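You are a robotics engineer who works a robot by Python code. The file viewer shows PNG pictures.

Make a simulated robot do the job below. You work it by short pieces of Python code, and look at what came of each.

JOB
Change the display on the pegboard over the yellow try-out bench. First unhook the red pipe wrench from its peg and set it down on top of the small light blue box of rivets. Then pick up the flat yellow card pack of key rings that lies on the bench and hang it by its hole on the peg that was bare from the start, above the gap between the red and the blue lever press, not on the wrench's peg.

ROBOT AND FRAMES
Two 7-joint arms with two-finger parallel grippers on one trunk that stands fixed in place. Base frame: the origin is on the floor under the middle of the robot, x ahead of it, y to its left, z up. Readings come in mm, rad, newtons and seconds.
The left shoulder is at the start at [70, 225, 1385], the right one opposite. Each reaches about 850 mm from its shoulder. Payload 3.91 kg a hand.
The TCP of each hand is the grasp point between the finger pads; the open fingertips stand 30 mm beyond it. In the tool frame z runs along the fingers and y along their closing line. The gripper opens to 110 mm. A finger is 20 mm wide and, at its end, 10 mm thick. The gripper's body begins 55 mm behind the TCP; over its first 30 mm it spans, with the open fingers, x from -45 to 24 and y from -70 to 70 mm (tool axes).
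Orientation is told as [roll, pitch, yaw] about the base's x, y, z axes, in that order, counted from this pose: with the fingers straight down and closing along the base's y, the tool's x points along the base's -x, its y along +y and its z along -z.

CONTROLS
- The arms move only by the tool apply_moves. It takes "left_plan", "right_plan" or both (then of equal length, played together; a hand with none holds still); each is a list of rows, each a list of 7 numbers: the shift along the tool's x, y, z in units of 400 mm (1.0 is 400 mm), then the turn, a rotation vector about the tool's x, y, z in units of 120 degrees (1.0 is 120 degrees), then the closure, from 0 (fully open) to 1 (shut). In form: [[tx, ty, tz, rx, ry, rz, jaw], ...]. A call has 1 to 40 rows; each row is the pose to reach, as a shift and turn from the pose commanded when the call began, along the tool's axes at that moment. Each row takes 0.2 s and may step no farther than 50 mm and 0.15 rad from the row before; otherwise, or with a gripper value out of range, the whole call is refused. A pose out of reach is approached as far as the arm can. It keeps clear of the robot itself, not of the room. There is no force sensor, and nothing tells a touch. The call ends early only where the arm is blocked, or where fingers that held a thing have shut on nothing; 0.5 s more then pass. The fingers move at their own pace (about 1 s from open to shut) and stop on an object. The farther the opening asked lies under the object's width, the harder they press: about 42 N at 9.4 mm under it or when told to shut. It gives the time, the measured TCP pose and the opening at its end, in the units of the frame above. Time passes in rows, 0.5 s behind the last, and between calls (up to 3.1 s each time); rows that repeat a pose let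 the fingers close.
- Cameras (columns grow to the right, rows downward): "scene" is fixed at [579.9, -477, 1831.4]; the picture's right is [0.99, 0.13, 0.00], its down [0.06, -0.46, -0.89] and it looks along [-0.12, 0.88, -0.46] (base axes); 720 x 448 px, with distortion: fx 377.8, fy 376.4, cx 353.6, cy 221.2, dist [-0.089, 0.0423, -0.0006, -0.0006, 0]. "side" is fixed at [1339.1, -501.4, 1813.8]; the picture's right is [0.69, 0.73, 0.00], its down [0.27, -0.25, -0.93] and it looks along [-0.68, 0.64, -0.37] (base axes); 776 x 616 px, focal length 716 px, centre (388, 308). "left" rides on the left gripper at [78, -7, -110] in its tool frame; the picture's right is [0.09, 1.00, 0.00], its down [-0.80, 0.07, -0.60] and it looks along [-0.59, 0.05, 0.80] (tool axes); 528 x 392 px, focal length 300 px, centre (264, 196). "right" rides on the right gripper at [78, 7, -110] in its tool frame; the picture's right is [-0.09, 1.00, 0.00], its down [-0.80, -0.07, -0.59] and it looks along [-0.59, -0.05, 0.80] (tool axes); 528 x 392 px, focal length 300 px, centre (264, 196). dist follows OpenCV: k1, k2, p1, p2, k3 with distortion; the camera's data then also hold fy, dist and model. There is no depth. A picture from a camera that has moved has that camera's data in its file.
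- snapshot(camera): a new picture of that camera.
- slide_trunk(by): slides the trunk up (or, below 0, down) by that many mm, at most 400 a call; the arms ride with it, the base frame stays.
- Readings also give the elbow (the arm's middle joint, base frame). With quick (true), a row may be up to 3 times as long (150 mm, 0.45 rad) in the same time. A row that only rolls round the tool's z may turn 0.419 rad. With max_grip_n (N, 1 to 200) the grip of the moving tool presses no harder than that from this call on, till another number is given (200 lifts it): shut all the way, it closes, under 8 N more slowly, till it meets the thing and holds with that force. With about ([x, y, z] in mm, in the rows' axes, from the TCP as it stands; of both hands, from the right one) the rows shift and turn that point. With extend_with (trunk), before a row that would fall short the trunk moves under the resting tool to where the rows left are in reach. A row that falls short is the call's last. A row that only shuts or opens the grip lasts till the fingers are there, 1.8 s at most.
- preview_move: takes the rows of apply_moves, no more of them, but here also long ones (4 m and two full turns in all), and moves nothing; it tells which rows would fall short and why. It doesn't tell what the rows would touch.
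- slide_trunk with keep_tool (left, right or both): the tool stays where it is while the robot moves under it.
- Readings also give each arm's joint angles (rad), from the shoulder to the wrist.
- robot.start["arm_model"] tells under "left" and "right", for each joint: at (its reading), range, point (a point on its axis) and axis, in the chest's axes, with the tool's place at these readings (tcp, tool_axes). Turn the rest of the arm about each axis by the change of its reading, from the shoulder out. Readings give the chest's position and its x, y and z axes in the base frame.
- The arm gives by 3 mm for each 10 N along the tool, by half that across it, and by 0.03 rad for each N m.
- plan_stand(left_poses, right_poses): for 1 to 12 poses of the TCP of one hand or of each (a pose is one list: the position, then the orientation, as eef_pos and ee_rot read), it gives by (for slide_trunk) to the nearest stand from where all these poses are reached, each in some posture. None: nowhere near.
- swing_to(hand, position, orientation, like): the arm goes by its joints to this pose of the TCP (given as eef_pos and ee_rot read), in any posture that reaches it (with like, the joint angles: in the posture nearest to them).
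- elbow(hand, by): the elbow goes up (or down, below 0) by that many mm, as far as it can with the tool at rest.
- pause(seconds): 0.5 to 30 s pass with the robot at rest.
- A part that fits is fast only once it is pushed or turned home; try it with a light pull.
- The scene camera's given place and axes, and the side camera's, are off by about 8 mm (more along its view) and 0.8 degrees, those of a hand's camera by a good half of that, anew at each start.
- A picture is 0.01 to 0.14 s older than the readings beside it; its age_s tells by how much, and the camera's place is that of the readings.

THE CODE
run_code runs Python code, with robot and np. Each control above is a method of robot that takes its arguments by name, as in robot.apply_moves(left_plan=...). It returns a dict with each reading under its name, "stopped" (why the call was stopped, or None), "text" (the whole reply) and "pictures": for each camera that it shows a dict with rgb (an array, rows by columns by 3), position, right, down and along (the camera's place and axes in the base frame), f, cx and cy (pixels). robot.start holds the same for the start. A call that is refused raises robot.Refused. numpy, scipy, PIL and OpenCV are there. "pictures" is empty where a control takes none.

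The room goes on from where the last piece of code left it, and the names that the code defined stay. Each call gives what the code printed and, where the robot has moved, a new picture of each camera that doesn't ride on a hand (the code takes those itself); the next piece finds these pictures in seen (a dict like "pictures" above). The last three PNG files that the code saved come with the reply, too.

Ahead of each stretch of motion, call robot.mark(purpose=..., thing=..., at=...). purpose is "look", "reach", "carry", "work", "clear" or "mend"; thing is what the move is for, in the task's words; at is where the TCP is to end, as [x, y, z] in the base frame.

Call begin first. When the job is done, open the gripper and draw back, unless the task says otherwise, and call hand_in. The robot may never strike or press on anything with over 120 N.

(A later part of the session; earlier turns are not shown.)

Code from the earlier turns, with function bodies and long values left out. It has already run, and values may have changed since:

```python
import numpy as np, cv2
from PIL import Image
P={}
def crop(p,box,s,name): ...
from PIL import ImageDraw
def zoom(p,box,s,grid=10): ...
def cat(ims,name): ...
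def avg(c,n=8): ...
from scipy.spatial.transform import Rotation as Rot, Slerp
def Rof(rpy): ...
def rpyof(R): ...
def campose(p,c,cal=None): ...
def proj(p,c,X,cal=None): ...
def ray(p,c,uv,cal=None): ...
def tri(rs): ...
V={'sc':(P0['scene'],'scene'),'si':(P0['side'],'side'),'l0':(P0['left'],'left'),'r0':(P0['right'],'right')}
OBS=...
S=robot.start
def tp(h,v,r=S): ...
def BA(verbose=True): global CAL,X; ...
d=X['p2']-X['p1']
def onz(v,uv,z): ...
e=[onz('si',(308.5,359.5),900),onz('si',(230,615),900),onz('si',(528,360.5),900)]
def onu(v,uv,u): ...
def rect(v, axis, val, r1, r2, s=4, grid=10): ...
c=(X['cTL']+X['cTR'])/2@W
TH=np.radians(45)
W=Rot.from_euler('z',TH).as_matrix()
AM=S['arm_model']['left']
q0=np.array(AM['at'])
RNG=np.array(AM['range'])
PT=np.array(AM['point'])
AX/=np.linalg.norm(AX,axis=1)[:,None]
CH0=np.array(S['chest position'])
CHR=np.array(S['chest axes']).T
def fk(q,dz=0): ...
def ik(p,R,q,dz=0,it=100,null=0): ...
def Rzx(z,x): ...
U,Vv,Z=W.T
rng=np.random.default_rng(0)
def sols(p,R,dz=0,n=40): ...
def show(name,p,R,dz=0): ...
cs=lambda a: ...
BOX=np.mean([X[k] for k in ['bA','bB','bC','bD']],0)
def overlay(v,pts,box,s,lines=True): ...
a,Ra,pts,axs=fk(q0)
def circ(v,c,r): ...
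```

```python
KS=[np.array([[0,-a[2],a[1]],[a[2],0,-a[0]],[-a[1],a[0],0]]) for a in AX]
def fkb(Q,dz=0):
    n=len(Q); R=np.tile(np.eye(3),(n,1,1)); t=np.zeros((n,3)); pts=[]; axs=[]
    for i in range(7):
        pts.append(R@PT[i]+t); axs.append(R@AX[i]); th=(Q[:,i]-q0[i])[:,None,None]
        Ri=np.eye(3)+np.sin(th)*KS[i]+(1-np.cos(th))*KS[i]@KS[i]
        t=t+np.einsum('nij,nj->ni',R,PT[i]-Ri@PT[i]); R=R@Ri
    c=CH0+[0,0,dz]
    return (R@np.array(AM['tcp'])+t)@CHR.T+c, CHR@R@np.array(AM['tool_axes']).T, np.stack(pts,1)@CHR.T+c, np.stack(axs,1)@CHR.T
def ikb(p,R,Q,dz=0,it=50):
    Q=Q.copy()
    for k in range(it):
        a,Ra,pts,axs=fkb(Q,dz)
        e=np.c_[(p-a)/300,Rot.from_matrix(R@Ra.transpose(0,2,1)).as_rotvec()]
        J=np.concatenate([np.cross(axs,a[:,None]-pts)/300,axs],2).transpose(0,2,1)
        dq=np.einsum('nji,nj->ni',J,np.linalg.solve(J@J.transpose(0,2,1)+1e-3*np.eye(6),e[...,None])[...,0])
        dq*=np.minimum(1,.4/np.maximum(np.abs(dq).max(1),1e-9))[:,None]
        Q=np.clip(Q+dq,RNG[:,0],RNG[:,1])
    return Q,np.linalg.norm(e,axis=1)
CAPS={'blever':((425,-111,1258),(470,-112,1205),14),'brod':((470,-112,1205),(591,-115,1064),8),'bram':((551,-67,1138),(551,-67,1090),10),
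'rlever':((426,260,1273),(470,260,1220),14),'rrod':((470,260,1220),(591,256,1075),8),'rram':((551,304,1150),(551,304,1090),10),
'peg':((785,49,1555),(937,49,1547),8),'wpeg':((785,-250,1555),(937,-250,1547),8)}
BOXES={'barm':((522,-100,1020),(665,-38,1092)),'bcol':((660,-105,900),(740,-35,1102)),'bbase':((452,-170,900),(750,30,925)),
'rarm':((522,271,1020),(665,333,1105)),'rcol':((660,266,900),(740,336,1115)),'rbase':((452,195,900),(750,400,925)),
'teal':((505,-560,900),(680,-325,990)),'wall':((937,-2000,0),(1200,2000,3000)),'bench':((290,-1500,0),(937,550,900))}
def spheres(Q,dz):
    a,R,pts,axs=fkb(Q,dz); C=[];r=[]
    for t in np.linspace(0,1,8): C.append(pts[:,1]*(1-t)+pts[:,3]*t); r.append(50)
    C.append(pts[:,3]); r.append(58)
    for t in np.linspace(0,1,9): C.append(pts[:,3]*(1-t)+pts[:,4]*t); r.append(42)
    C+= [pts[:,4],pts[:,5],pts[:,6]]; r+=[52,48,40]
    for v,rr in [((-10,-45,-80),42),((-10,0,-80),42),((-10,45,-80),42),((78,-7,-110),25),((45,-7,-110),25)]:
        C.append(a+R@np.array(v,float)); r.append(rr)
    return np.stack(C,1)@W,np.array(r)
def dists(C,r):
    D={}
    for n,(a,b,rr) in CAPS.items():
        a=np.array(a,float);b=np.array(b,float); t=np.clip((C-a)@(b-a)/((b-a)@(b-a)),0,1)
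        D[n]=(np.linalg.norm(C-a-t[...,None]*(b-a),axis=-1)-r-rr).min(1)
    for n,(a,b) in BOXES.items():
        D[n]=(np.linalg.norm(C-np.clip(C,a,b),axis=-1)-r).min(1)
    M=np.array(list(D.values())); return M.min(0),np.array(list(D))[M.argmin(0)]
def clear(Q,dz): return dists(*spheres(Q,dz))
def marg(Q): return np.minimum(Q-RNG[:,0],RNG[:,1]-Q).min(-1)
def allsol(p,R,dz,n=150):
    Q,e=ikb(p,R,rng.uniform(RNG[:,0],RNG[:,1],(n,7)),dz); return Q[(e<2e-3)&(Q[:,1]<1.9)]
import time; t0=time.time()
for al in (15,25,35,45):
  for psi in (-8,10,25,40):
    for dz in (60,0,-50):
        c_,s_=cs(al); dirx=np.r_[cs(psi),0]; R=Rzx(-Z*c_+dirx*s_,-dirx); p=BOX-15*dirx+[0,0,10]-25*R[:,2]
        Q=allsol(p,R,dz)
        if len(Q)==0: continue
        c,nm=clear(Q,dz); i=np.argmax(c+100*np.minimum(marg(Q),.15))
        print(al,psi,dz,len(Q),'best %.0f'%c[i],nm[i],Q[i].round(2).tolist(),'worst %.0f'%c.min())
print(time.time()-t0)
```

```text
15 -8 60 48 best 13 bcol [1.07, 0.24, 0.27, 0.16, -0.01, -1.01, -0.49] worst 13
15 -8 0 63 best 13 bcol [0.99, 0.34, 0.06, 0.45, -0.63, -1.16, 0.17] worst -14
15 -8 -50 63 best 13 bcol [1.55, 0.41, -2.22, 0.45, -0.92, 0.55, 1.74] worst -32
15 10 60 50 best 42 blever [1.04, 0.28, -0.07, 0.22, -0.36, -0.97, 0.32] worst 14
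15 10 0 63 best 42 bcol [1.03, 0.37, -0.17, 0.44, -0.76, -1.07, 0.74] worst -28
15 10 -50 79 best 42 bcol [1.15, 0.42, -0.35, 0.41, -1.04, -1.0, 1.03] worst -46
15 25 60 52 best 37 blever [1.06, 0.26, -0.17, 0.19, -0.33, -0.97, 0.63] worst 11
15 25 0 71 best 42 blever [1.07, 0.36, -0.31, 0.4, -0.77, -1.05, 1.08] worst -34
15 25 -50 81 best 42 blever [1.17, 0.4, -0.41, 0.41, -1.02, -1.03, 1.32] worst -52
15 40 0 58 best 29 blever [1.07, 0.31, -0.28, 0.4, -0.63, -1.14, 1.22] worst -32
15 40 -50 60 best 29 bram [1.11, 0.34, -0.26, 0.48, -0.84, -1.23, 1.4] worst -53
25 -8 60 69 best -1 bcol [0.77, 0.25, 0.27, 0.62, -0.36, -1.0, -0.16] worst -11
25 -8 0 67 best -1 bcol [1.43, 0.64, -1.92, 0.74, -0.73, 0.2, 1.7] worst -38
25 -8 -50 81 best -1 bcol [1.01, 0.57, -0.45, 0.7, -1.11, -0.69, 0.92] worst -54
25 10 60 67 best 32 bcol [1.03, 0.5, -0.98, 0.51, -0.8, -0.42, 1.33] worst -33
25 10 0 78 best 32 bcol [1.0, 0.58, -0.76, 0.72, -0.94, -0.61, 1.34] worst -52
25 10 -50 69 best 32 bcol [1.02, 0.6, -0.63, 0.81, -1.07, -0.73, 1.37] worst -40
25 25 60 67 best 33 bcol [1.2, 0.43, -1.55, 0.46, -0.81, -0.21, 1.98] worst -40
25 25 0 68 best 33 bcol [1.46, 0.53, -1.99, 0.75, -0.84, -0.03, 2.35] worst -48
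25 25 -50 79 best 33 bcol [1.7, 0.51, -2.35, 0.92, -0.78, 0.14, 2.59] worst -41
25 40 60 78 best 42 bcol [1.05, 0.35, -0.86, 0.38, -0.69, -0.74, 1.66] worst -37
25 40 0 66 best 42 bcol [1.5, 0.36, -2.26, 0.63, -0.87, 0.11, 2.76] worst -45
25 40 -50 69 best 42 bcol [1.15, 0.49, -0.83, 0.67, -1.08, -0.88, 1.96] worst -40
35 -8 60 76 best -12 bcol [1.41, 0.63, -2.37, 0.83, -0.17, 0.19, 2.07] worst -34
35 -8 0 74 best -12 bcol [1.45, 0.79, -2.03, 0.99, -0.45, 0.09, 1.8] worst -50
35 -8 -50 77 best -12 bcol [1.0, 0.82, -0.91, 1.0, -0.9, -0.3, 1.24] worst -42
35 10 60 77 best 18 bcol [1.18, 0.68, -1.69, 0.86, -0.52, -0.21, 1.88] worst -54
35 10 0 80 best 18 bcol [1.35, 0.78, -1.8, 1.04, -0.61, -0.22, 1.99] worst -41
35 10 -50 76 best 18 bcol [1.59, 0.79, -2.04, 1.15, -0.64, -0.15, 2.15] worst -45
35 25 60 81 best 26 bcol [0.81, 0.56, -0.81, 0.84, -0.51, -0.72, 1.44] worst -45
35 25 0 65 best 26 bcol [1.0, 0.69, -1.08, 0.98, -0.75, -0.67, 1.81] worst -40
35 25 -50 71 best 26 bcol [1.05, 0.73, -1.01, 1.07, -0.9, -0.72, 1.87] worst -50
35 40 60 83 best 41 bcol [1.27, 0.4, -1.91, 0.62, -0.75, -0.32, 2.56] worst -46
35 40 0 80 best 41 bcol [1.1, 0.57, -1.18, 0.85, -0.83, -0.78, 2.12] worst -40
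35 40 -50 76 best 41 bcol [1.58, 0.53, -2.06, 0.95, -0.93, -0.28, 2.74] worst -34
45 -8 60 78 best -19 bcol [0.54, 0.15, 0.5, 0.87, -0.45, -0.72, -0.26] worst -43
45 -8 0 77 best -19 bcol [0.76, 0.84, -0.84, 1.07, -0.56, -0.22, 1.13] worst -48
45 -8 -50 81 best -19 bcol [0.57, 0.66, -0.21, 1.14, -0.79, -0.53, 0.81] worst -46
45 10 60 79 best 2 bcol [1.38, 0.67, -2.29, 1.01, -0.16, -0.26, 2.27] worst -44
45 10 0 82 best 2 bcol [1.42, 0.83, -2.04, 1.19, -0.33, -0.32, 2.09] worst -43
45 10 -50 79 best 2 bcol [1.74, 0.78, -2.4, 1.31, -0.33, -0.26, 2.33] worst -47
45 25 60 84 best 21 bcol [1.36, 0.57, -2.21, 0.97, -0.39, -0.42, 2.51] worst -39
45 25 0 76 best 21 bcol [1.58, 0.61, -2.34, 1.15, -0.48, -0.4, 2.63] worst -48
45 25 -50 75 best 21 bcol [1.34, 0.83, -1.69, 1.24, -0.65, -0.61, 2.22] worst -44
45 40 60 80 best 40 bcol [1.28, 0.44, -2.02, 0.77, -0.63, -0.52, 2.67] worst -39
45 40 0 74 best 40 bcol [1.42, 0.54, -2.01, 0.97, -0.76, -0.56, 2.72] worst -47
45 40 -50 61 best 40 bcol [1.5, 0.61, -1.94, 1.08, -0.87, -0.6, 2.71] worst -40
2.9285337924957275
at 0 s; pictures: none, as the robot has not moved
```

```python
def listing(name,p,R,dz,n=400):
    Q=allsol(p,R,dz,n); print(name,dz,len(Q))
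    if not len(Q): return
    c,nm=clear(Q,dz); E=fkb(Q,dz)[2][:,3]@W; out=[]
    for i in np.argsort(Q[:,2]):
        if all(np.abs(Q[i]-Q[j]).max()>.5 for j in out):
            out.append(i); print('   ',Q[i].round(2).tolist(),E[i].round(),'cl %.0f'%c[i],nm[i],'m %.2f'%marg(Q[i]))
al=25;psi=25;c_,s_=cs(al)
for dz in (0,):
    R=Rzx(U*c_+Z*s_,Z); pw=W@[820,-252,1400]-20*R[:,2]; Rw=R; listing('wrench',pw,R,dz)
    dirx=np.r_[cs(psi),0]; R=Rzx(-Z*c_+dirx*s_,dirx); listing('box',BOX-15*dirx+[0,0,10]-20*R[:,2],R,dz)
    for sg in (1,-1):
        R=Rzx(-Z,-sg*Vv); listing(f'pack{sg}',W@[402,52,932],R,dz)
        R=Rzx(U,sg*Z); listing(f'peg{sg}',W@[780,50,1470],R,dz)
def rows_from(p0,Ra,poses):
    return [list(Ra.T@(p-p0)/400)+list(Rot.from_matrix(Ra.T@R).as_rotvec()/np.radians(120))+[float(j)] for p,R,j in poses]
p0=np.array(S['left_eef_pos']); Ra=Rof(S['left_ee_rot'])
R=Rzx(U*c_+Z*s_,-Z)
r=robot.preview_move(left_plan=rows_from(p0,Ra,[(pw-100*U,R,0)])); print(r)
```

```text
wrench 0 234
    [1.97, 0.31, -2.57, 1.08, -1.02, -1.28, 0.07] [ 459.  -25. 1482.] cl 138 blever m 0.00
    [1.97, 0.48, -2.44, 1.2, -0.56, -1.43, -0.45] [ 480.   19. 1477.] cl 140 blever m 0.12
    [1.94, 0.57, -2.44, 1.25, 0.01, -1.46, -0.99] [ 490.   42. 1466.] cl 134 blever m 0.12
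    [1.86, 0.6, -2.41, 1.21, 0.51, -1.43, -1.46] [ 497.   47. 1443.] cl 124 blever m 0.16
    [1.65, 0.62, -2.18, 1.08, 0.99, -1.3, -1.99] [ 501.   43. 1395.] cl 102 blever m 0.38
    [1.32, 0.59, -1.59, 1.0, 1.22, -0.93, -2.47] [ 493.   36. 1321.] cl 60 blever m 0.25
    [1.08, 0.48, -1.06, 1.01, 1.19, -0.57, -2.75] [ 470.   23. 1266.] cl 23 blever m 0.25
    [0.83, 0.11, -0.2, 1.13, 0.85, 0.03, 3.0] [ 393.  -36. 1198.] cl -49 blever m 0.00
    [0.83, -0.21, 0.32, 1.22, 0.43, 0.27, 2.57] [ 332.  -93. 1201.] cl -13 blever m 0.19
    [1.76, -0.4, 2.4, 1.07, -1.02, -0.18, 1.11] [ 332. -162. 1423.] cl 86 blever m 0.00
box 0 259
    [1.62, 0.4, -2.57, 0.82, -0.58, 0.24, -0.38] [ 483.  -12. 1382.] cl 27 bcol m 0.00
    [1.46, 0.51, -2.04, 0.73, -0.82, 0.01, -0.77] [ 490.   12. 1347.] cl 27 bcol m 0.52
    [1.29, 0.55, -1.53, 0.66, -0.93, -0.28, -1.1] [ 488.   26. 1312.] cl 27 bcol m 0.53
    [1.09, 0.54, -0.97, 0.66, -0.93, -0.63, -1.45] [ 478.   38. 1273.] cl 27 bcol m 0.54
    [0.88, 0.46, -0.44, 0.75, -0.77, -0.96, -1.86] [ 454.   43. 1225.] cl 27 bcol m 0.70
    [0.74, 0.33, -0.11, 0.87, -0.41, -1.15, -2.37] [ 420.   31. 1187.] cl -6 bram m 0.64
    [0.7, 0.18, 0.06, 0.91, 0.06, -1.2, -2.9] [ 393.    4. 1173.] cl -19 brod m 0.10
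    [0.74, 0.08, 0.16, 0.87, 0.39, -1.16, 3.0] [ 381.  -23. 1178.] cl -42 brod m 0.00
    [0.87, -0.05, 0.42, 0.76, 0.75, -0.97, 2.5] [ 374.  -65. 1206.] cl -43 blever m 0.35
    [1.14, -0.16, 1.11, 0.66, 0.95, -0.47, 1.89] [ 382. -106. 1269.] cl -41 blever m 0.24
    [1.33, -0.17, 1.64, 0.7, 0.88, -0.11, 1.52] [ 392. -116. 1311.] cl -9 blever m 0.24
    [1.51, -0.11, 2.18, 0.8, 0.65, 0.19, 1.09] [ 407. -114. 1356.] cl 27 bcol m 0.29
pack1 0 168
    [1.71, 1.39, -2.57, 2.2, -0.8, -0.44, -1.75] [ 462.  271. 1378.] cl 21 rlever m 0.00
    [1.21, 1.46, -2.02, 2.19, -0.88, -0.47, -1.79] [ 449.  288. 1360.] cl 0 rlever m 0.32
    [0.59, 1.47, -1.37, 2.18, -0.94, -0.49, -1.82] [ 440.  298. 1347.] cl -14 rlever m 0.33
    [0.06, 1.44, -0.81, 2.18, -0.99, -0.51, -1.85] [ 430.  307. 1334.] cl -27 rlever m 0.33
    [-0.4, 1.3, -0.26, 2.17, -1.12, -0.57, -1.92] [ 401.  324. 1300.] cl -41 rlever m 0.35
    [-0.51, 0.25, -0.06, 2.13, 1.47, -1.76, 1.07] [ 173.  250. 1122.] cl 51 bbase m 0.00
    [-0.57, -0.01, 0.13, 2.19, 0.89, -1.65, 1.35] [ 104.  212. 1123.] cl 51 bbase m 0.33
    [-0.58, -0.2, 0.31, 2.22, 0.3, -1.61, 1.68] [  66.  176. 1129.] cl 51 bbase m 0.20
    [-0.54, -0.33, 0.48, 2.22, -0.2, -1.61, 1.98] [  54.  141. 1129.] cl 51 bbase m 0.07
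    [1.6, -0.4, 2.44, 2.2, 0.8, -0.44, -0.82] [ 333. -164. 1378.] cl 13 blever m 0.00
peg1 0 260
    [2.97, 1.87, -2.46, 1.98, -0.41, -1.09, -1.75] [ 415.  314. 1308.] cl -7 rlever m 0.00
    [2.4, 1.73, -1.98, 1.98, -0.51, -1.04, -1.48] [ 409.  332. 1358.] cl 40 rlever m 0.54
    [1.81, 1.71, -1.44, 1.97, -0.54, -1.02, -1.36] [ 406.  337. 1383.] cl 64 rlever m 0.54
    [1.31, 1.72, -0.98, 1.97, -0.56, -1.0, -1.26] [ 402.  339. 1404.] cl 77 peg m 0.54
    [0.68, 1.85, -0.45, 1.97, -0.58, -0.95, -1.05] [ 391.  338. 1454.] cl 77 peg m 0.54
    [0.4, 0.65, 0.39, 1.99, 0.26, -1.12, -3.0] [ 418.  166. 1178.] cl 43 rlever m 0.00
    [0.5, 0.51, 0.39, 1.98, 0.4, -1.09, 3.0] [ 415.  119. 1168.] cl 77 peg m 0.00
    [0.23, 0.9, 0.44, 1.99, -0.02, -1.13, -2.49] [ 419.  238. 1214.] cl -24 rlever m 0.51
    [0.72, 0.19, 0.48, 1.97, 0.56, -0.99, 2.46] [ 400.    9. 1177.] cl 65 blever m 0.54
    [0.01, 1.15, 0.56, 1.99, -0.3, -1.11, -1.98] [ 418.  294. 1273.] cl -37 rlever m 0.53
    [1.02, -0.16, 0.72, 1.97, 0.57, -0.86, 1.96] [ 369. -101. 1243.] cl -13 blever m 0.24
    [-0.59, 1.39, 1.02, 1.98, -0.49, -1.05, -1.52] [ 411.  329. 1349.] cl 32 rlever m 0.54
    [-1.15, 1.43, 1.54, 1.97, -0.53, -1.03, -1.39] [ 407.  336. 1376.] cl 57 rlever m 0.00
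    [2.38, -0.38, 2.04, 1.99, 0.09, -0.61, 0.78] [ 284. -102. 1585.] cl 77 peg m 0.02
    [2.9, 0.07, 2.53, 1.99, -0.22, -0.63, 0.22] [ 293.   69. 1671.] cl 77 peg m 0.03
pack-1 0 178
    [1.71, 1.39, -2.57, 2.19, -0.8, -0.44, 1.4] [ 462.  271. 1378.] cl 21 rlever m 0.00
    [1.22, 1.46, -2.03, 2.19, -0.88, -0.47, 1.35] [ 449.  288. 1360.] cl 1 rlever m 0.32
    [0.73, 1.47, -1.52, 2.18, -0.92, -0.48, 1.33] [ 442.  296. 1350.] cl -11 rlever m 0.33
    [0.18, 1.45, -0.93, 2.18, -0.97, -0.5, 1.3] [ 432.  305. 1338.] cl -23 rlever m 0.33
    [-0.31, 1.36, -0.38, 2.17, -1.07, -0.55, 1.25] [ 412.  319. 1313.] cl -44 rlever m 0.34
    [-0.51, 0.25, -0.06, 2.12, 1.47, -1.76, -2.07] [ 173.  250. 1122.] cl 46 bbase m 0.00
    [-0.58, -0.06, 0.17, 2.2, 0.78, -1.64, -1.73] [  95.  205. 1124.] cl 46 bbase m 0.32
    [-0.58, -0.22, 0.34, 2.22, 0.22, -1.61, -1.41] [  63.  170. 1129.] cl 46 bbase m 0.18
    [-0.52, -0.35, 0.52, 2.22, -0.28, -1.61, -1.12] [  54.  134. 1129.] cl 46 bbase m 0.06
    [1.6, -0.4, 2.44, 2.2, 0.8, -0.44, 2.32] [ 333. -164. 1378.] cl 13 blever m 0.00
peg-1 0 240
    [2.97, 1.87, -2.46, 1.98, -0.41, -1.09, 1.39] [ 415.  314. 1307.] cl -7 rlever m 0.00
    [2.43, 1.74, -2.01, 1.98, -0.5, -1.04, 1.66] [ 410.  331. 1356.] cl 39 rlever m 0.54
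    [1.79, 1.71, -1.42, 1.97, -0.54, -1.02, 1.79] [ 405.  337. 1384.] cl 63 peg m 0.54
    [1.24, 1.73, -0.91, 1.97, -0.56, -1.0, 1.89] [ 401.  340. 1407.] cl 63 peg m 0.54
    [0.74, 1.82, -0.49, 1.97, -0.58, -0.96, 2.06] [ 393.  339. 1446.] cl 63 peg m 0.54
    [0.45, 0.58, 0.39, 1.99, 0.34, -1.1, -0.01] [ 417.  142. 1171.] cl 63 peg m 0.53
    [0.28, 0.82, 0.42, 1.99, 0.07, -1.13, 0.49] [ 419.  218. 1200.] cl -5 rlever m 0.52
    [0.65, 0.29, 0.44, 1.97, 0.53, -1.03, -0.52] [ 407.   44. 1169.] cl 63 peg m 0.54
    [0.05, 1.11, 0.53, 1.99, -0.26, -1.12, 1.08] [ 418.  286. 1262.] cl -43 rlever m 0.53
    [0.91, -0.05, 0.63, 1.97, 0.59, -0.9, -1.03] [ 381.  -68. 1215.] cl 3 blever m 0.35
    [-0.45, 1.36, 0.91, 1.98, -0.47, -1.06, 1.57] [ 412.  326. 1339.] cl 22 rlever m 0.54
    [1.35, -0.39, 1.03, 1.98, 0.48, -0.75, -1.55] [ 337. -157. 1334.] cl 53 blever m 0.01
    [-0.96, 1.42, 1.36, 1.98, -0.52, -1.03, 1.72] [ 408.  334. 1368.] cl 50 rlever m 0.19
    [2.34, -0.4, 2.0, 1.99, 0.11, -0.61, -2.33] [ 285. -109. 1577.] cl 63 peg m 0.00
    [2.85, 0.01, 2.5, 1.99, -0.19, -0.62, -2.86] [ 290.   50. 1668.] cl 63 peg m 0.07
{'stopped': None, 'text': 'left hand would fall short: row 1 (row 1: joint 3, 5 at its end (1 is at the shoulder); short by 323.0 mm and 1.85 rad; another posture of the arm reaches the last pose; with extend_with the robot looks for a place from which the rows are in reach)', 'left hand would fall short': 'row 1 (row 1: joint 3, 5 at its end (1 is at the shoulder); short by 323.0 mm and 1.85 rad; another posture of the arm reaches the last pose; with extend_with the robot looks for a place from which the rows are in reach)', 'pictures': {}}
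at 0 s; pictures: scene, side
```

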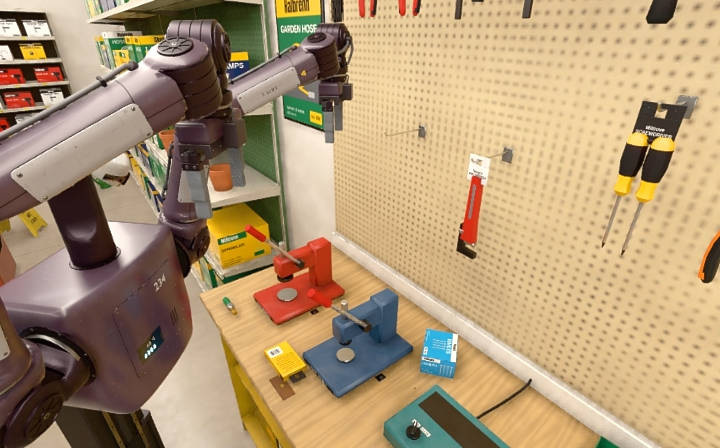

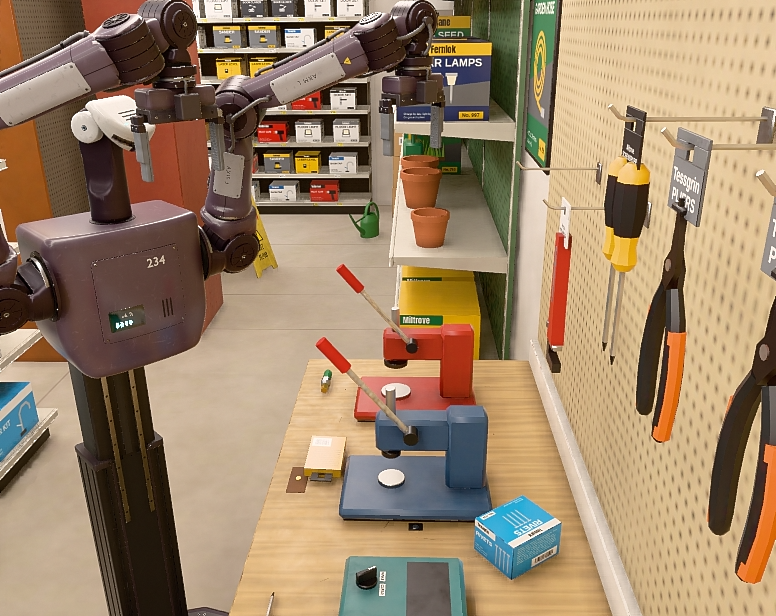

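```python
def best(p,R,dz,n=300):
    Q=allsol(p,R,dz,n); s=''
    if not len(Q): return 'none'
    c,nm=clear(Q,dz); m=marg(Q); E=fkb(Q,dz)[2][:,3]@W
    C,r_=spheres(Q,dz); ce,ne=dists(C[:,:16],r_[:16])
    for fam,sel in (('A',Q[:,2]>1.3),('B',Q[:,2]<-1.2)):
        if sel.any():
            i=np.argmax(np.where(sel,ce+600*np.minimum(m,.15),-1e9))
            s+=f"\n     {fam} {Q[i].round(2).tolist()} {E[i].round()} cl {c[i]:.0f} {nm[i]} elb {ce[i]:.0f} (worst {ce[sel].min():.0f}) m {m[i]:.2f}"
    return s
dz=55
for be in (-30,-15,0,15,30):
    c_,s_=cs(be)
    R=Rzx(-Z*c_-Vv*s_,-Vv); print('pack',be,best(W@[402,55,912]-18*R[:,2],R,dz))
    R=Rzx(U*c_+Z*s_,Z); print('peg',be,best(W@[780,50,1475]-18*R[:,2],R,dz))
for al in (15,20,25,30):
    c_,s_=cs(al)
    R=Rzx(U*c_+Z*s_,Z); print('wrench',al,best(W@[820,-252,1400]-18*R[:,2],R,dz)); print('pre',al,best(W@[740,-252,1410]-18*R[:,2],R,dz))
    for psi in (20,35,50):
        dirx=np.r_[cs(psi),0]; R=Rzx(-Z*c_+dirx*s_,dirx); print('box',al,psi,best(BOX-15*dirx+[0,0,10]-18*R[:,2],R,dz))
```

```text
pack -30 
     B [1.24, 0.76, -2.2, 1.73, -1.29, -0.25, -1.29] [ 496.   97. 1355.] cl 10 blever elb 17 (worst 3) m 0.18
peg -30 
     A [2.84, -0.1, 2.35, 1.9, 0.11, 0.04, 0.26] [ 270.   27. 1723.] cl 53 peg elb 249 (worst 249) m 0.13
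     B [2.95, 1.38, -2.43, 1.75, -1.43, -0.59, -0.7] [ 435.  296. 1506.] cl 53 peg elb 158 (worst 158) m 0.02
pack -15 
     B [1.28, 1.02, -2.23, 1.92, -1.02, -0.41, -1.47] [ 496.  172. 1380.] cl 37 blever elb 84 (worst -4) m 0.34
peg -15 
     A [2.73, -0.18, 2.32, 2.03, 0.07, -0.37, 0.38] [ 272.  -11. 1708.] cl 71 peg elb 249 (worst 105) m 0.22
     B [1.8, 1.62, -1.3, 1.94, -1.17, -0.92, -0.9] [ 423.  320. 1447.] cl 71 peg elb 112 (worst 89) m 0.30
pack 0 
     A [1.5, -0.28, 2.55, 2.03, 0.64, -0.46, -0.77] [ 361. -146. 1402.] cl 16 blever elb 16 (worst -28) m 0.01
     B [1.39, 1.27, -2.42, 2.03, -0.61, -0.45, -1.8] [ 477.  240. 1407.] cl 50 bbase elb 51 (worst -2) m 0.14
peg 0 
     A [2.54, -0.24, 2.33, 2.09, -0.16, -0.73, 0.69] [ 293.  -56. 1676.] cl 87 peg elb 249 (worst 102) m 0.16
     B [1.34, 1.8, -1.2, 2.08, -0.31, -1.05, -1.33] [ 384.  353. 1459.] cl 87 peg elb 140 (worst 55) m 0.43
pack 15 
     A [1.23, -0.25, 2.3, 1.97, 1.17, -0.76, -1.01] [ 358. -126. 1329.] cl 13 blever elb 13 (worst -24) m 0.15
     B [1.26, 1.49, -2.41, 2.05, -0.23, -0.32, -2.16] [ 441.  299. 1415.] cl -9 rlever elb -9 (worst -18) m 0.16
peg 15 
     A [2.24, -0.23, 2.39, 2.03, -0.82, -0.9, 1.35] [ 339. -100. 1612.] cl 101 peg elb 177 (worst 165) m 0.17
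     B [0.97, 1.74, -1.25, 2.02, 0.85, -1.0, -2.07] [ 403.  338. 1464.] cl 101 peg elb 106 (worst 50) m 0.49
pack 30 
     A [0.76, -0.34, 2.36, 1.82, -1.47, -1.84, 1.63] [ 279.  -85. 1223.] cl 50 bench elb 81 (worst -39) m 0.00
     B [-0.08, 1.55, -1.23, 1.97, 0.11, -0.05, -2.34] [ 423.  318. 1415.] cl -39 rlever elb -39 (worst -40) m 0.55
peg 30 
     A [2.44, 0.45, 2.45, 1.84, 1.36, -1.65, -1.22] [ 437.   81. 1633.] cl 112 peg elb 210 (worst 10) m 0.11
     B [0.83, 1.56, -1.27, 1.84, 1.35, -0.75, -2.39] [ 435.  307. 1429.] cl 76 rlever elb 76 (worst 76) m 0.11
wrench 15 
     A [1.81, -0.38, 2.55, 1.13, -0.95, -0.19, 1.05] [ 333. -159. 1492.] cl 124 wpeg elb 126 (worst 124) m 0.01
     B [1.92, 0.42, -2.42, 1.14, -0.92, -1.27, -0.11] [ 475.   -3. 1521.] cl 124 wpeg elb 173 (worst 60) m 0.15
pre 15 
     B [1.75, 0.59, -1.9, 1.39, -1.28, -1.64, -0.1] [ 496.   35. 1481.] cl 144 blever elb 157 (worst 95) m 0.19
box 15 20 
box 15 35 none
box 15 50 none
wrench 20 
     A [1.73, -0.37, 2.51, 1.05, -1.04, -0.21, 1.08] [ 341. -159. 1469.] cl 111 blever elb 111 (worst 108) m 0.04
     B [1.88, 0.44, -2.42, 1.14, -0.76, -1.38, -0.23] [ 480.    1. 1510.] cl 135 wpeg elb 162 (worst 50) m 0.15
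pre 20 
     B [1.77, 0.57, -1.99, 1.37, -1.2, -1.7, -0.1] [ 495.   30. 1483.] cl 139 blever elb 148 (worst 110) m 0.26
box 20 20 
     A [1.26, 0.19, 2.31, 0.19, 0.7, 0.44, 1.1] [ 452.  -35. 1339.] cl 27 bcol elb 42 (worst 41) m 0.15
     B [1.31, 0.27, -2.37, 0.3, -0.65, 0.43, -0.69] [ 453.  -40. 1350.] cl 27 bcol elb 47 (worst 27) m 0.19
box 20 35 
     A [1.26, 0.16, 2.45, 0.18, 0.56, 0.61, 1.23] [ 446.  -42. 1336.] cl 34 blever elb 34 (worst 34) m 0.12
box 20 50 
wrench 25 
     A [1.65, -0.32, 2.5, 0.95, -1.13, -0.24, 1.08] [ 353. -154. 1447.] cl 96 blever elb 96 (worst 84) m 0.07
     B [1.85, 0.43, -2.46, 1.12, -0.62, -1.45, -0.32] [ 481.   -1. 1502.] cl 146 wpeg elb 153 (worst 47) m 0.11
pre 25 
     B [1.79, 0.55, -2.11, 1.37, -1.04, -1.74, -0.17] [ 493.   27. 1489.] cl 135 blever elb 141 (worst 119) m 0.27
box 25 20 
     A [1.4, 0.01, 2.37, 0.62, 0.52, 0.24, 0.9] [ 428.  -85. 1375.] cl 23 bcol elb 46 (worst 4) m 0.20
     B [1.4, 0.39, -2.38, 0.6, -0.56, 0.22, -0.61] [ 475.  -14. 1378.] cl 23 bcol elb 77 (worst 72) m 0.18
box 25 35 
     A [1.39, -0.01, 2.41, 0.57, 0.41, 0.4, 1.12] [ 423.  -89. 1371.] cl 36 bcol elb 38 (worst 18) m 0.16
     B [1.33, 0.26, -2.37, 0.39, -0.7, 0.24, -0.41] [ 452.  -45. 1357.] cl 36 bcol elb 46 (worst 21) m 0.20
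box 25 50 
     A [1.3, 0.05, 2.41, 0.32, 0.4, 0.64, 1.42] [ 428.  -71. 1345.] cl 24 blever elb 24 (worst 21) m 0.16
wrench 30 
     A [1.55, -0.28, 2.44, 0.82, -1.2, -0.23, 1.08] [ 364. -146. 1420.] cl 77 blever elb 77 (worst 55) m 0.12
     B [1.54, 0.5, -2.34, 0.88, 1.09, -1.34, -1.88] [ 492.   13. 1419.] cl 107 blever elb 107 (worst 35) m 0.23
pre 30 
     B [1.76, 0.5, -2.13, 1.29, -1.13, -1.81, -0.03] [ 490.   12. 1481.] cl 132 blever elb 133 (worst 119) m 0.20
box 30 20 
     A [1.37, -0.1, 2.17, 0.74, 0.52, 0.04, 1.05] [ 405. -106. 1370.] cl 20 bcol elb 30 (worst -23) m 0.30
     B [1.34, 0.5, -2.09, 0.71, -0.59, -0.04, -0.81] [ 485.   16. 1370.] cl 20 bcol elb 81 (worst 75) m 0.48
box 30 35 
     A [1.42, -0.08, 2.41, 0.71, 0.3, 0.28, 1.09] [ 408. -106. 1380.] cl 35 bcol elb 35 (worst -10) m 0.15
     B [1.26, 0.39, -1.85, 0.52, -0.76, -0.2, -0.76] [ 467.  -11. 1348.] cl 35 bcol elb 60 (worst 57) m 0.48
box 30 50 
     A [1.35, -0.06, 2.4, 0.52, 0.26, 0.52, 1.36] [ 409.  -99. 1360.] cl 22 blever elb 22 (worst 13) m 0.17
at 0 s; pictures: none, as the robot has not moved
```

```python
for uv in [(362,17),(374,15),(403,15),(417,14),(458,18),(526,18),(660,22),(606,248),(690,105),(710,282)]:
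    print(uv,onu('sc',uv,810),onu('sc',uv,937))
# trim: lines along v ; intersect in (u,z) from two cameras
def uz(obs):
    A=[];b=[]
    for v,uv in obs:
        o,d=ray(*V[v],uv); o=o@W; d=d@W; n=np.array([d[2],-d[0]]); n/=np.linalg.norm(n); A.append(n); b.append(n@o[[0,2]])
    return np.linalg.lstsq(np.array(A),np.array(b),rcond=None)[0]
cat([zoom(P['scene'],(440,300,500,370),8),zoom(P['side'],(550,460,620,530),8),zoom(P['left'],(260,120,330,190),8)],'a.png')
def seg_dev(qa,qb,dz,n=25):
    Q=qa+np.linspace(0,1,n)[:,None]*(qb-qa); a,R,pts,_=fkb(Q,dz)
    d=a[-1]-a[0]; t=np.clip((a-a[0])@d/(d@d),0,1); dev=np.linalg.norm(a-a[0]-t[:,None]*d,axis=1).max()
    sink=min(a[0,2],a[-1,2])-a[:,2].min(); L=np.linalg.norm(np.diff(a,axis=0),axis=1).sum()
    rot=Rot.from_matrix(R[1:]@R[:-1].transpose(0,2,1)).magnitude().sum()
    return dev,sink,L,rot,Q,a
al=25;c_,s_=cs(al); Rw=Rzx(U*c_+Z*s_,-Z)
for back in (60,100,130):
    listing('pre',W@[820-back,-252,1403]-18*Rw[:,2],Rw,55)
```

```text
(362, 17) [ 810.   184.3 1857.1] [ 937.   345.8 1862.7]
(374, 15) [ 810.   131.9 1860.8] [ 937.   284.3 1867. ]
(403, 15) [ 810.    19.3 1858.1] [ 937.   152.1 1863.8]
(417, 14) [ 810.   -28.9 1859.2] [ 937.    95.6 1865.2]
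(458, 18) [ 810.  -153.5 1848.8] [ 937.   -50.7 1852.9]
(526, 18) [ 810.  -314.5 1847.3] [ 937.  -239.7 1851.2]
(660, 22) [ 810.  -531.7 1839.2] [ 937.  -494.6 1841.6]
(606, 248) [ 810.  -562.3 1460.6] [ 937.  -530.6 1397.3]
(690, 105) [ 810.  -603.8 1729.4] [ 937.  -579.2 1712.8]
(710, 282) [ 810.  -716.  1471.3] [ 937.  -710.9 1409.9]
pre 55 199
    [1.7, 0.45, -2.57, 1.13, 1.47, -1.62, 0.94] [ 488.    1. 1459.] cl 97 blever m 0.00
    [1.9, 0.54, -2.56, 1.4, 0.46, -1.66, 1.85] [ 490.   32. 1511.] cl 108 blever m 0.00
    [1.91, 0.56, -2.43, 1.42, -0.13, -1.66, 2.3] [ 491.   38. 1513.] cl 123 blever m 0.13
    [1.86, 0.54, -2.29, 1.36, -0.67, -1.66, 2.74] [ 491.   28. 1504.] cl 138 blever m 0.26
    [1.76, 0.39, -2.19, 1.13, -1.47, -1.62, -2.81] [ 477.  -19. 1483.] cl 141 blever m 0.00
    [1.07, 0.52, -1.34, 1.13, 1.47, -0.72, 0.33] [ 470.   34. 1315.] cl 21 blever m 0.00
    [0.83, 0.38, -0.83, 1.2, 1.29, -0.34, 0.15] [ 431.   24. 1258.] cl -17 blever m 0.17
    [0.65, 0.11, -0.32, 1.29, 1.0, 0.03, -0.13] [ 366.  -11. 1215.] cl -36 blever m 0.47
    [0.61, -0.26, 0.19, 1.39, 0.51, 0.31, -0.53] [ 285.  -72. 1214.] cl 0 blever m 0.14
pre 55 138
    [1.95, 0.55, -2.5, 1.55, 0.14, -1.76, 2.08] [ 489.   39. 1523.] cl 95 blever m 0.07
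    [1.89, 0.6, -2.31, 1.54, -0.37, -1.77, 2.43] [ 494.   45. 1508.] cl 110 blever m 0.24
    [1.78, 0.6, -2.08, 1.46, -0.89, -1.81, 2.81] [ 497.   39. 1484.] cl 122 blever m 0.19
    [0.86, 0.43, -1.02, 1.3, 1.47, -0.47, 0.08] [ 441.   33. 1267.] cl -24 blever m 0.00
    [0.63, 0.19, -0.51, 1.4, 1.17, -0.09, -0.12] [ 374.    9. 1211.] cl -39 blever m 0.30
    [0.51, -0.23, 0.02, 1.5, 0.67, 0.26, -0.49] [ 273.  -52. 1196.] cl 14 blever m 0.17
pre 55 145
    [1.97, 0.54, -2.5, 1.63, 0.16, -1.84, 2.05] [ 486.   37. 1529.] cl 81 blever m 0.07
    [1.86, 0.62, -2.23, 1.62, -0.43, -1.85, 2.44] [ 497.   50. 1502.] cl 100 blever m 0.15
    [1.67, 0.63, -1.9, 1.53, -1.02, -1.93, 2.82] [ 502.   46. 1459.] cl 108 blever m 0.07
    [0.76, 0.37, -0.9, 1.42, 1.47, -0.35, -0.05] [ 420.   30. 1242.] cl -53 blever m 0.00
    [0.53, 0.06, -0.39, 1.52, 1.09, 0.03, -0.27] [ 333.   -1. 1190.] cl -7 blever m 0.37
    [0.44, -0.34, 0.04, 1.6, 0.59, 0.3, -0.6] [ 236.  -58. 1193.] cl 35 blever m 0.06
at 0 s; pictures: a.png
```

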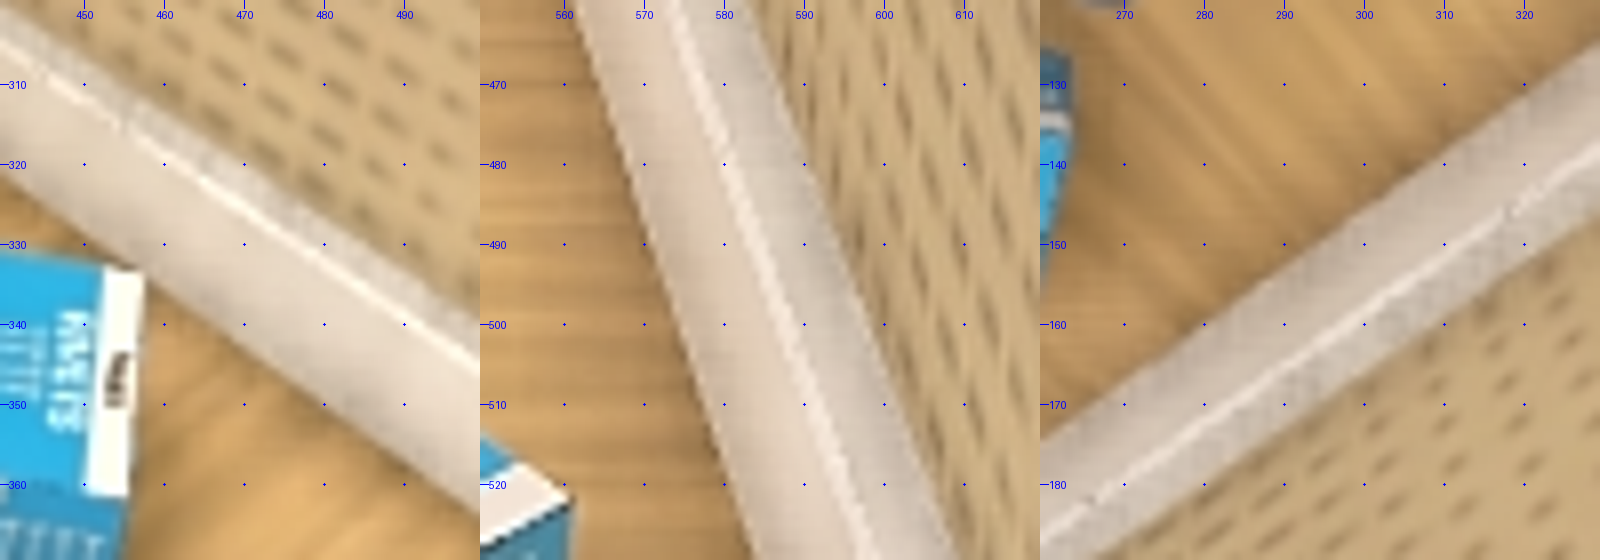

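```python
print('trim edge',uz([('sc',(480,332)),('si',(587.5,500)),('l0',(300,158))]),'trim back',uz([('sc',(480,326.5)),('si',(599.5,500)),('l0',(300,166))]),'trim foot',uz([('sc',(480,350)),('si',(574.3,500)),('l0',(300,146))]))
BOXES['upper']=((770,-700,1835),(937,400,2300)); BOXES['screwd']=((770,-900,1440),(937,-520,1800))
# right arm as obstacle (fixed to the trunk)
AR=S['arm_model']['right']; RP=np.vstack([AR['point'],AR['tcp']])@CHR.T+CH0
def selfclear(Q,dz):
    C,r=spheres(Q,dz); P_=(RP+[0,0,dz])@W; out=[]
    for a,b,rr in ((P_[3],P_[4],45),(P_[4],P_[5],50),(P_[5],P_[7]-[0,0,0],75)):
        t=np.clip((C-a)@(b-a)/((b-a)@(b-a)),0,1); out.append((np.linalg.norm(C-a-t[...,None]*(b-a),axis=-1)-r-rr).min(1))
    return np.min(out,0)
def fingclear(Q,dz):
    a,R,_,_=fkb(Q,dz); C=np.stack([a+R@np.array(v,float) for v in [(0,60,20),(0,-60,20),(0,60,-25),(0,-60,-25)]],1)@W
    return dists(C,np.full(4,15.))
CAPS['wrench']=((820,-250,1545),(820,-250,1305),28)
from scipy.optimize import minimize
qpre=np.array([1.89,0.6,-2.31,1.54,-0.37,-1.77,2.43]); dz=55
print('direct',seg_dev(q0,qpre,dz)[:4])
def cost(qm,verbose=False):
    c=0
    for qa,qb in ((q0,qm),(qm,qpre)):
        dev,sink,L,rot,Q,a=seg_dev(qa,qb,dz,15)
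        cl=min(clear(Q,dz)[0].min(),fingclear(Q,dz)[0].min()); sc=selfclear(Q,dz).min()
        c+=L+100*rot+100*np.abs(qb-qa).max()+30*np.abs(qb-qa).sum()+10*max(0,dev-165)+10*max(0,sink-25)+10*max(0,60-cl)+10*max(0,60-sc)
        if verbose: print(np.round([dev,sink,L,rot,cl,sc],1)); print((a@W)[::2].round().tolist())
    return c
res=[]
t0=time.time()
for k in range(5):
    qm=np.clip((q0+qpre)/2+rng.normal(0,.5,7),RNG[:,0]+.2,RNG[:,1]-.2)
    r=minimize(cost,qm,method='SLSQP',bounds=[(a+.2,b-.2) for a,b in RNG],options=dict(maxiter=50,eps=1e-3)); res.append((r.fun,r.x))
    if time.time()-t0>60: break
res.sort(key=lambda x:x[0])
for f,x in res[:3]: print(f,x.round(2).tolist(),(fk(x,dz)[1].T@W).round(2).tolist()); cost(x,True)
```

```text
trim edge [922.7 971.1] trim back [946.1 968.2] trim foot [923.8 901.8]
direct (np.float64(631.5780153312471), np.float64(0.0), np.float64(2448.1325543887538), np.float64(6.4320209814536105))
3212.3192339678785 [1.34, -0.09, 0.62, 0.25, -1.27, 0.98, 2.28] [[-0.36, 0.92, 0.15], [-0.92, -0.38, 0.14], [0.18, -0.09, 0.98]]
[165.    0.  740.9   3.5  58.9  58.8]
[[587.0, 18.0, 1674.0], [642.0, 69.0, 1674.0], [674.0, 100.0, 1702.0], [689.0, 87.0, 1748.0], [694.0, 18.0, 1787.0], [689.0, -102.0, 1788.0], [669.0, -249.0, 1725.0], [623.0, -384.0, 1591.0]]
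[164.7   0.  626.2   4.4  49.7 173.9]
[[623.0, -384.0, 1591.0], [561.0, -456.0, 1641.0], [539.0, -515.0, 1618.0], [566.0, -536.0, 1570.0], [616.0, -515.0, 1527.0], [662.0, -459.0, 1487.0], [693.0, -370.0, 1442.0], [704.0, -250.0, 1393.0]]
3219.1798214187274 [1.41, -0.14, 0.76, 0.23, -1.27, 0.94, 2.31] [[-0.29, 0.95, 0.07], [-0.93, -0.3, 0.22], [0.23, -0.0, 0.97]]
[166.    0.  700.4   3.4  60.   54.5]
[[587.0, 18.0, 1674.0], [641.0, 62.0, 1677.0], [675.0, 88.0, 1706.0], [691.0, 74.0, 1750.0], [696.0, 9.0, 1789.0], [689.0, -104.0, 1795.0], [667.0, -245.0, 1745.0], [620.0, -380.0, 1631.0]]
[164.9   0.  657.3   4.5  51.8 160.7]
[[620.0, -380.0, 1631.0], [557.0, -445.0, 1689.0], [532.0, -505.0, 1670.0], [557.0, -531.0, 1620.0], [606.0, -515.0, 1569.0], [654.0, -462.0, 1516.0], [689.0, -374.0, 1457.0], [704.0, -250.0, 1393.0]]
3733.142012787741 [2.4, -0.09, 1.99, 0.23, -0.77, 0.05, 1.69] [[-0.46, 0.89, -0.04], [-0.81, -0.4, 0.43], [0.36, 0.23, 0.9]]
[165.7   0.  592.1   2.7  10.8  59.9]
[[587.0, 18.0, 1674.0], [644.0, 44.0, 1706.0], [689.0, 63.0, 1762.0], [716.0, 67.0, 1834.0], [721.0, 51.0, 1914.0], [703.0, 14.0, 1992.0], [662.0, -45.0, 2054.0], [603.0, -120.0, 2092.0]]
[165.6   0.  895.1   4.4  65.1  60. ]
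[[603.0, -120.0, 2092.0], [602.0, -93.0, 2107.0], [589.0, -106.0, 2105.0], [575.0, -160.0, 2074.0], [577.0, -248.0, 1993.0], [609.0, -332.0, 1841.0], [663.0, -348.0, 1624.0], [704.0, -250.0, 1393.0]]
at 0 s; pictures: none, as the robot has not moved
```

```python
def interp(way,step=40,astep=.12):
    # way: list of (p,R,jaw) ; returns dense poses without the first
    out=[]
    for (pa,Ra,ja),(pb,Rb,jb) in zip(way[:-1],way[1:]):
        rv=Rot.from_matrix(Ra.T@Rb).as_rotvec(); n=int(max(1,np.ceil(np.linalg.norm(pb-pa)/step),np.ceil(np.linalg.norm(rv)/astep)))
        for t in np.arange(1,n+1)/n: out.append((pa+(pb-pa)*t,Ra@Rot.from_rotvec(rv*t).as_matrix(),ja+(jb-ja)*t))
    return out
def track(q,poses,dz,null=0):
    Q=[];E=[]
    for p,R,j in poses:
        q,e=ik(p,R,q,dz,40,null); Q.append(q);E.append(e)
    return np.array(Q),np.array(E)
p0=np.array(S['left_eef_pos']); Ra=Rof(S['left_ee_rot'])
ppre=W@[720,-252,1403]-18*Rw[:,2]
Rx=Rzx([1,0,0],-Z); Rx2=Rzx([1,0,.5],-Z)
tests={'direct':[(ppre,Rw,0)],
'viaX':[(W@[680,-200,1700],Rx,0),(ppre,Rw,0)],
'viaX2':[(W@[640,-330,1650],Rx2,0),(ppre,Rw,0)],
'viaU':[(W@[740,0,1700],Rw,0),(ppre,Rw,0)],
'down':[(p0+[0,0,-700],Ra,0)],'left':[(p0+[-300,300,-200],Ra,0)],'pitch':[(p0+[100,0,200],Rzx([0,1,0.2],[-1,0,0]),0)]}
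for n,w in tests.items():
    ps=interp([(p0,Ra,0)]+w)
    r=robot.preview_move(left_plan=rows_from(p0,Ra,ps)); print(n,len(ps),r['text'])
    for null in (0,.1):
        Q,E=track(q0,ps,0,null); bad=np.where(E>.02)[0]
        i=bad[0] if len(bad) else -1
        print('    null',null,'first bad',i+1,Q[i].round(2).tolist(),'end',Q[-1].round(2).tolist(),round(E[-1],3))
```

```text
direct 18 left hand would fall short: row 3, 4, 5, 6, 7, 8, 9, 10, 11, 12, 13, 14, 15, 16, 17, 18 (row 3: joint 3, 5 at its end (1 is at the shoulder); short by 18.0 mm and 0.105 rad; another posture of the arm reaches the last pose; with extend_with the robot looks for a place from which the rows are in reach)
    null 0 first bad 3 [2.97, -0.03, 2.57, 1.5, -0.28, 1.38, 2.56] end [2.91, -0.4, 2.57, 2.37, -0.78, -0.02, 3.0] 2.081
    null 0.1 first bad 3 [2.97, -0.02, 2.57, 1.49, -0.31, 1.38, 2.53] end [2.92, -0.4, 2.57, 2.37, -0.78, -0.02, 3.0] 2.082
viaX 22 left hand would fall short: row 4, 5, 6, 7, 8, 9, 10, 11, 12, 13, 14, 15, 16, 17, 18, 19, 20, 21, 22 (row 4: joint 3, 5, 6 at its end (1 is at the shoulder); short by 4.0 mm and 0.035 rad; another posture of the arm reaches the last pose; with extend_with the robot looks for a place from which the rows are in reach)
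    null 0 first bad 4 [2.77, -0.0, 2.57, 0.82, -1.47, 1.98, 1.21] end [2.97, 2.57, 2.57, 1.57, -1.47, 2.01, -3.0] 1.995
    null 0.1 first bad 4 [2.77, -0.0, 2.57, 0.82, -1.47, 1.98, 1.21] end [2.97, 2.57, 2.57, 1.57, -1.47, 2.01, -3.0] 1.995
viaX2 24 left hand would fall short: row 4, 5, 6, 7, 8, 9, 10, 11, 12, 13, 14, 15, 16, 17, 18, 19, 20, 21, 22, 23, 24 (row 4: joint 3, 5, 6 at its end (1 is at the shoulder); short by 21.0 mm and 0.122 rad; another posture of the arm reaches the last pose; with extend_with the robot looks for a place from which the rows are in reach)
    null 0 first bad 4 [2.77, -0.05, 2.57, 0.9, -1.47, 2.01, 1.03] end [2.97, 2.57, 2.57, 1.57, -1.47, 2.01, -3.0] 1.995
    null 0.1 first bad 4 [2.77, -0.05, 2.57, 0.9, -1.47, 2.01, 1.03] end [2.97, 2.57, 2.57, 1.57, -1.47, 2.01, -3.0] 1.995
viaU 28 left hand would fall short: row 4, 5, 6, 7, 8, 9, 10, 11, 12, 13, 14, 15, 16, 17, 18, 19, 20, 21, 22, 23, 24, 25, 26, 27, 28 (row 4: joint 3, 5 at its end (1 is at the shoulder); short by 5.0 mm and 0.087 rad; another posture of the arm reaches the last pose; with extend_with the robot looks for a place from which the rows are in reach)
    null 0 first bad 4 [2.97, 0.09, 2.57, 1.05, -1.47, 1.4, 1.49] end [2.91, -0.4, 2.57, 2.36, -0.79, -0.03, 3.0] 2.078
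    null 0.1 first bad 4 [2.97, 0.09, 2.57, 1.05, -1.47, 1.4, 1.48] end [2.91, -0.4, 2.57, 2.36, -0.79, -0.03, 3.0] 2.078
down 18 left hand would fall short: row 3, 4, 5, 6, 7, 8, 9, 10, 11, 12, 13, 14, 15, 16, 17, 18 (row 3: joint 3, 5 at its end (1 is at the shoulder); short by 12.0 mm and 0.0 rad; another posture of the arm reaches the last pose; with extend_with the robot looks for a place from which the rows are in reach)
    null 0 first bad 3 [2.9, 0.07, 2.57, 1.32, -1.47, 1.59, 1.25] end [1.74, 0.12, 2.57, 1.6, 0.55, 0.14, 3.0] 0.002
    null 0.1 first bad 3 [2.9, 0.07, 2.57, 1.32, -1.47, 1.59, 1.25] end [1.74, 0.12, 2.57, 1.6, 0.55, 0.14, 3.0] 0.002
left 12 left hand would fall short: row 9, 10, 11, 12 (row 9: joint 1, 5 at its end (1 is at the shoulder); short by 30.0 mm and 0.0 rad; another posture of the arm reaches the last pose; with extend_with the robot looks for a place from which the rows are in reach)
    null 0 first bad 6 [2.97, 0.14, 2.19, 1.34, -1.1, 1.63, 1.09] end [2.97, 0.69, 1.96, 0.92, -1.47, 1.39, 0.38] 0.11
    null 0.1 first bad 7 [2.97, 0.22, 2.16, 1.31, -1.24, 1.57, 0.9] end [2.97, 0.69, 1.96, 0.92, -1.47, 1.39, 0.38] 0.11
pitch 15 every row is in reach
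    null 0 first bad 10 [2.54, -0.4, 2.07, 0.9, -0.76, 1.35, 1.72] end [2.45, -0.4, 2.15, 0.85, -1.02, 0.73, 1.61] 0.002
    null 0.1 first bad 0 [2.44, -0.4, 2.14, 0.86, -1.01, 0.74, 1.62] end [2.44, -0.4, 2.14, 0.86, -1.01, 0.74, 1.62] 0.01
at 0 s; pictures: scene, side
```

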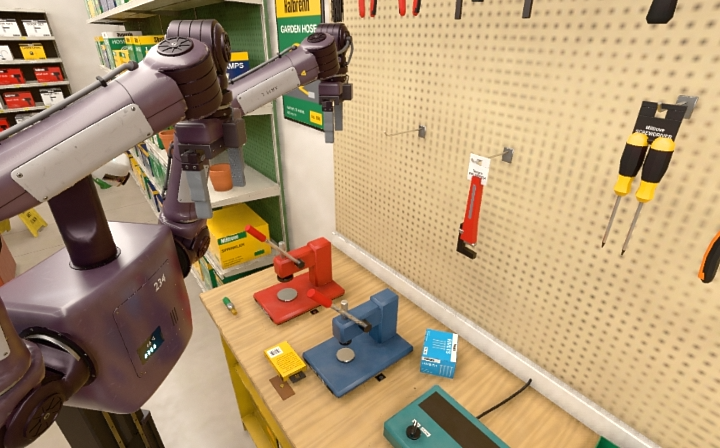

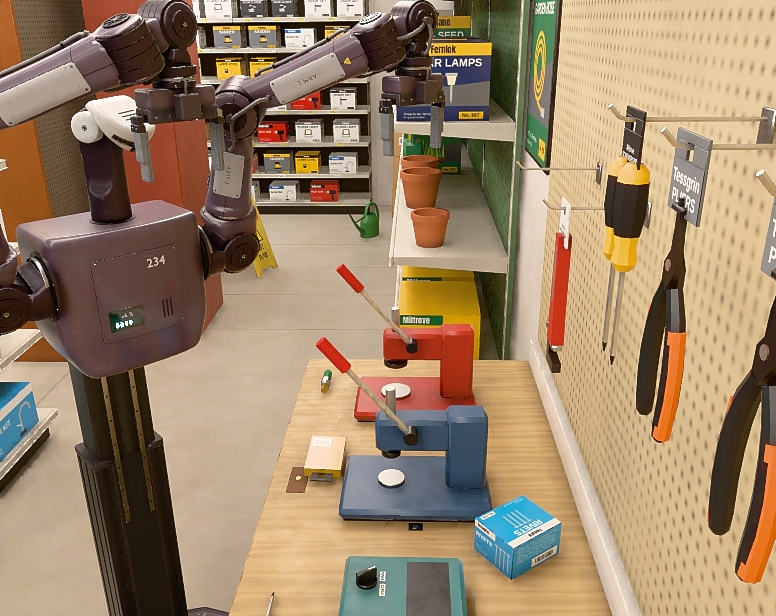

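```python
def ik(p,R,q,dz=0,it=100,null=0,lim=.02):
    q=np.array(q,float); lo=RNG[:,0]+lim; hi=RNG[:,1]-lim
    for k in range(it):
        a,Ra,pts,axs=fk(q,dz)
        e=np.r_[(p-a)/300,Rot.from_matrix(R@Ra.T).as_rotvec()]
        if np.linalg.norm(e)<1e-3 and (null==0 or k>3): break
        J=np.vstack([np.cross(axs,a-pts).T/300,axs.T]); free=np.ones(7)
        for _ in range(3):
            Jf=J*free; Jp=Jf.T@np.linalg.inv(Jf@Jf.T+1e-3*np.eye(6)); dq=Jp@e
            if null and k<3:
                x=(q-RNG.mean(1))/(np.ptp(RNG,axis=1)/2); dq+=free*((np.eye(7)-Jp@Jf)@(-null*x**3*free))
            b=((q<=lo)&(dq<0))|((q>=hi)&(dq>0))
            if not b.any(): break
            free[b]=0
        dq*=min(1,.3/max(np.abs(dq).max(),1e-9)); q=np.clip(q+dq,lo,hi)
    return q,np.linalg.norm(e)
def costN(z,verbose=False):
    qs=[q0]+list(z.reshape(-1,7))+[qpre]; c=0; QQ=[]
    for qa,qb in zip(qs[:-1],qs[1:]):
        dev,sink,L,rot,Q,a=seg_dev(qa,qb,dz,11); QQ.append(Q)
        c+=L+100*rot+100*np.abs(qb-qa).max()+30*np.abs(qb-qa).sum()+10*max(0,dev-160)+10*max(0,sink-20)
        if verbose: print(qb.round(2).tolist(),np.round([dev,sink,L,rot],1)); print('   ',(a@W)[::2].round().tolist())
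    Q=np.vstack(QQ); cl=min(clear(Q,dz)[0].min(),fingclear(Q,dz)[0].min()); sc=selfclear(Q,dz).min()
    if verbose: print('cl',cl,'self',sc)
    return c+10*max(0,65-cl)+10*max(0,65-sc)
t0=time.time(); res3=[]
for k in range(8):
    z=np.concatenate([np.clip(q0+(qpre-q0)*t+rng.normal(0,.5,7),RNG[:,0]+.2,RNG[:,1]-.2) for t in (1/3,2/3)])
    r=minimize(costN,z,method='SLSQP',bounds=[(a+.15,b-.15) for a,b in RNG]*2,options=dict(maxiter=80,eps=1e-3)); res3.append((r.fun,r.x))
    if time.time()-t0>50: break
res3.sort(key=lambda x:x[0])
for f,x in res3[:3]: print(f); costN(x,True)
```

```text
2930.898861335096
[1.49, -0.03, 0.72, 0.59, -1.32, 1.25, 1.68] [151.4  12.  524.1   2.9]
    [[587.0, 18.0, 1674.0], [646.0, 94.0, 1662.0], [666.0, 139.0, 1695.0], [666.0, 112.0, 1753.0], [658.0, -1.0, 1785.0], [639.0, -171.0, 1737.0]]
[1.14, 0.65, -0.12, 1.55, -1.04, -0.35, 1.81] [ 71.3   0.  271.5   2.5]
    [[639.0, -171.0, 1737.0], [617.0, -184.0, 1768.0], [605.0, -223.0, 1764.0], [610.0, -265.0, 1730.0], [627.0, -293.0, 1675.0], [646.0, -299.0, 1611.0]]
[1.89, 0.6, -2.31, 1.54, -0.37, -1.77, 2.43] [147.5   3.6 404.6   1.7]
    [[646.0, -299.0, 1611.0], [625.0, -377.0, 1550.0], [621.0, -408.0, 1483.0], [638.0, -392.0, 1426.0], [671.0, -337.0, 1394.0], [704.0, -250.0, 1393.0]]
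cl 64.30455091858417 self 65.17296660512125
2958.030855506534
[1.96, -0.05, 1.38, 0.9, -1.26, 1.03, 1.71] [127.2  19.4 350.6   2.2]
    [[587.0, 18.0, 1674.0], [640.0, 81.0, 1654.0], [667.0, 142.0, 1664.0], [670.0, 181.0, 1702.0], [659.0, 178.0, 1760.0], [639.0, 122.0, 1814.0]]
[1.02, 1.14, 0.2, 2.02, -1.12, -0.88, 1.91] [ 80.6   0.  370.4   3.5]
    [[639.0, 122.0, 1814.0], [608.0, 173.0, 1851.0], [593.0, 142.0, 1877.0], [610.0, 76.0, 1863.0], [639.0, 17.0, 1806.0], [655.0, -18.0, 1722.0]]
[1.89, 0.6, -2.31, 1.54, -0.37, -1.77, 2.43] [ 89.9   1.6 508.4   1.1]
    [[655.0, -18.0, 1722.0], [683.0, -140.0, 1646.0], [679.0, -240.0, 1557.0], [668.0, -295.0, 1469.0], [674.0, -295.0, 1406.0], [704.0, -250.0, 1393.0]]
cl 64.92541319005318 self 65.02731537951482
3399.008423447521
[2.35, 0.4, 1.19, 1.08, -0.68, 0.32, 0.89] [159.5  19.9 650.8   2.3]
    [[587.0, 18.0, 1674.0], [655.0, 155.0, 1654.0], [674.0, 298.0, 1663.0], [652.0, 418.0, 1711.0], [611.0, 487.0, 1792.0], [579.0, 492.0, 1889.0]]
[1.08, 1.15, 0.15, 1.94, -0.37, -1.33, 0.99] [ 76.9   0.  443.4   2.6]
    [[579.0, 492.0, 1889.0], [581.0, 474.0, 1907.0], [591.0, 416.0, 1928.0], [614.0, 324.0, 1927.0], [643.0, 215.0, 1887.0], [667.0, 113.0, 1797.0]]
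[1.89, 0.6, -2.31, 1.54, -0.37, -1.77, 2.43] [ 97.7   0.  630.6   0.9]
    [[667.0, 113.0, 1797.0], [710.0, -50.0, 1712.0], [705.0, -184.0, 1611.0], [684.0, -264.0, 1509.0], [679.0, -282.0, 1428.0], [704.0, -250.0, 1393.0]]
cl 64.81300941524812 self 90.95156144051413
at 0 s; pictures: none, as the robot has not moved
```

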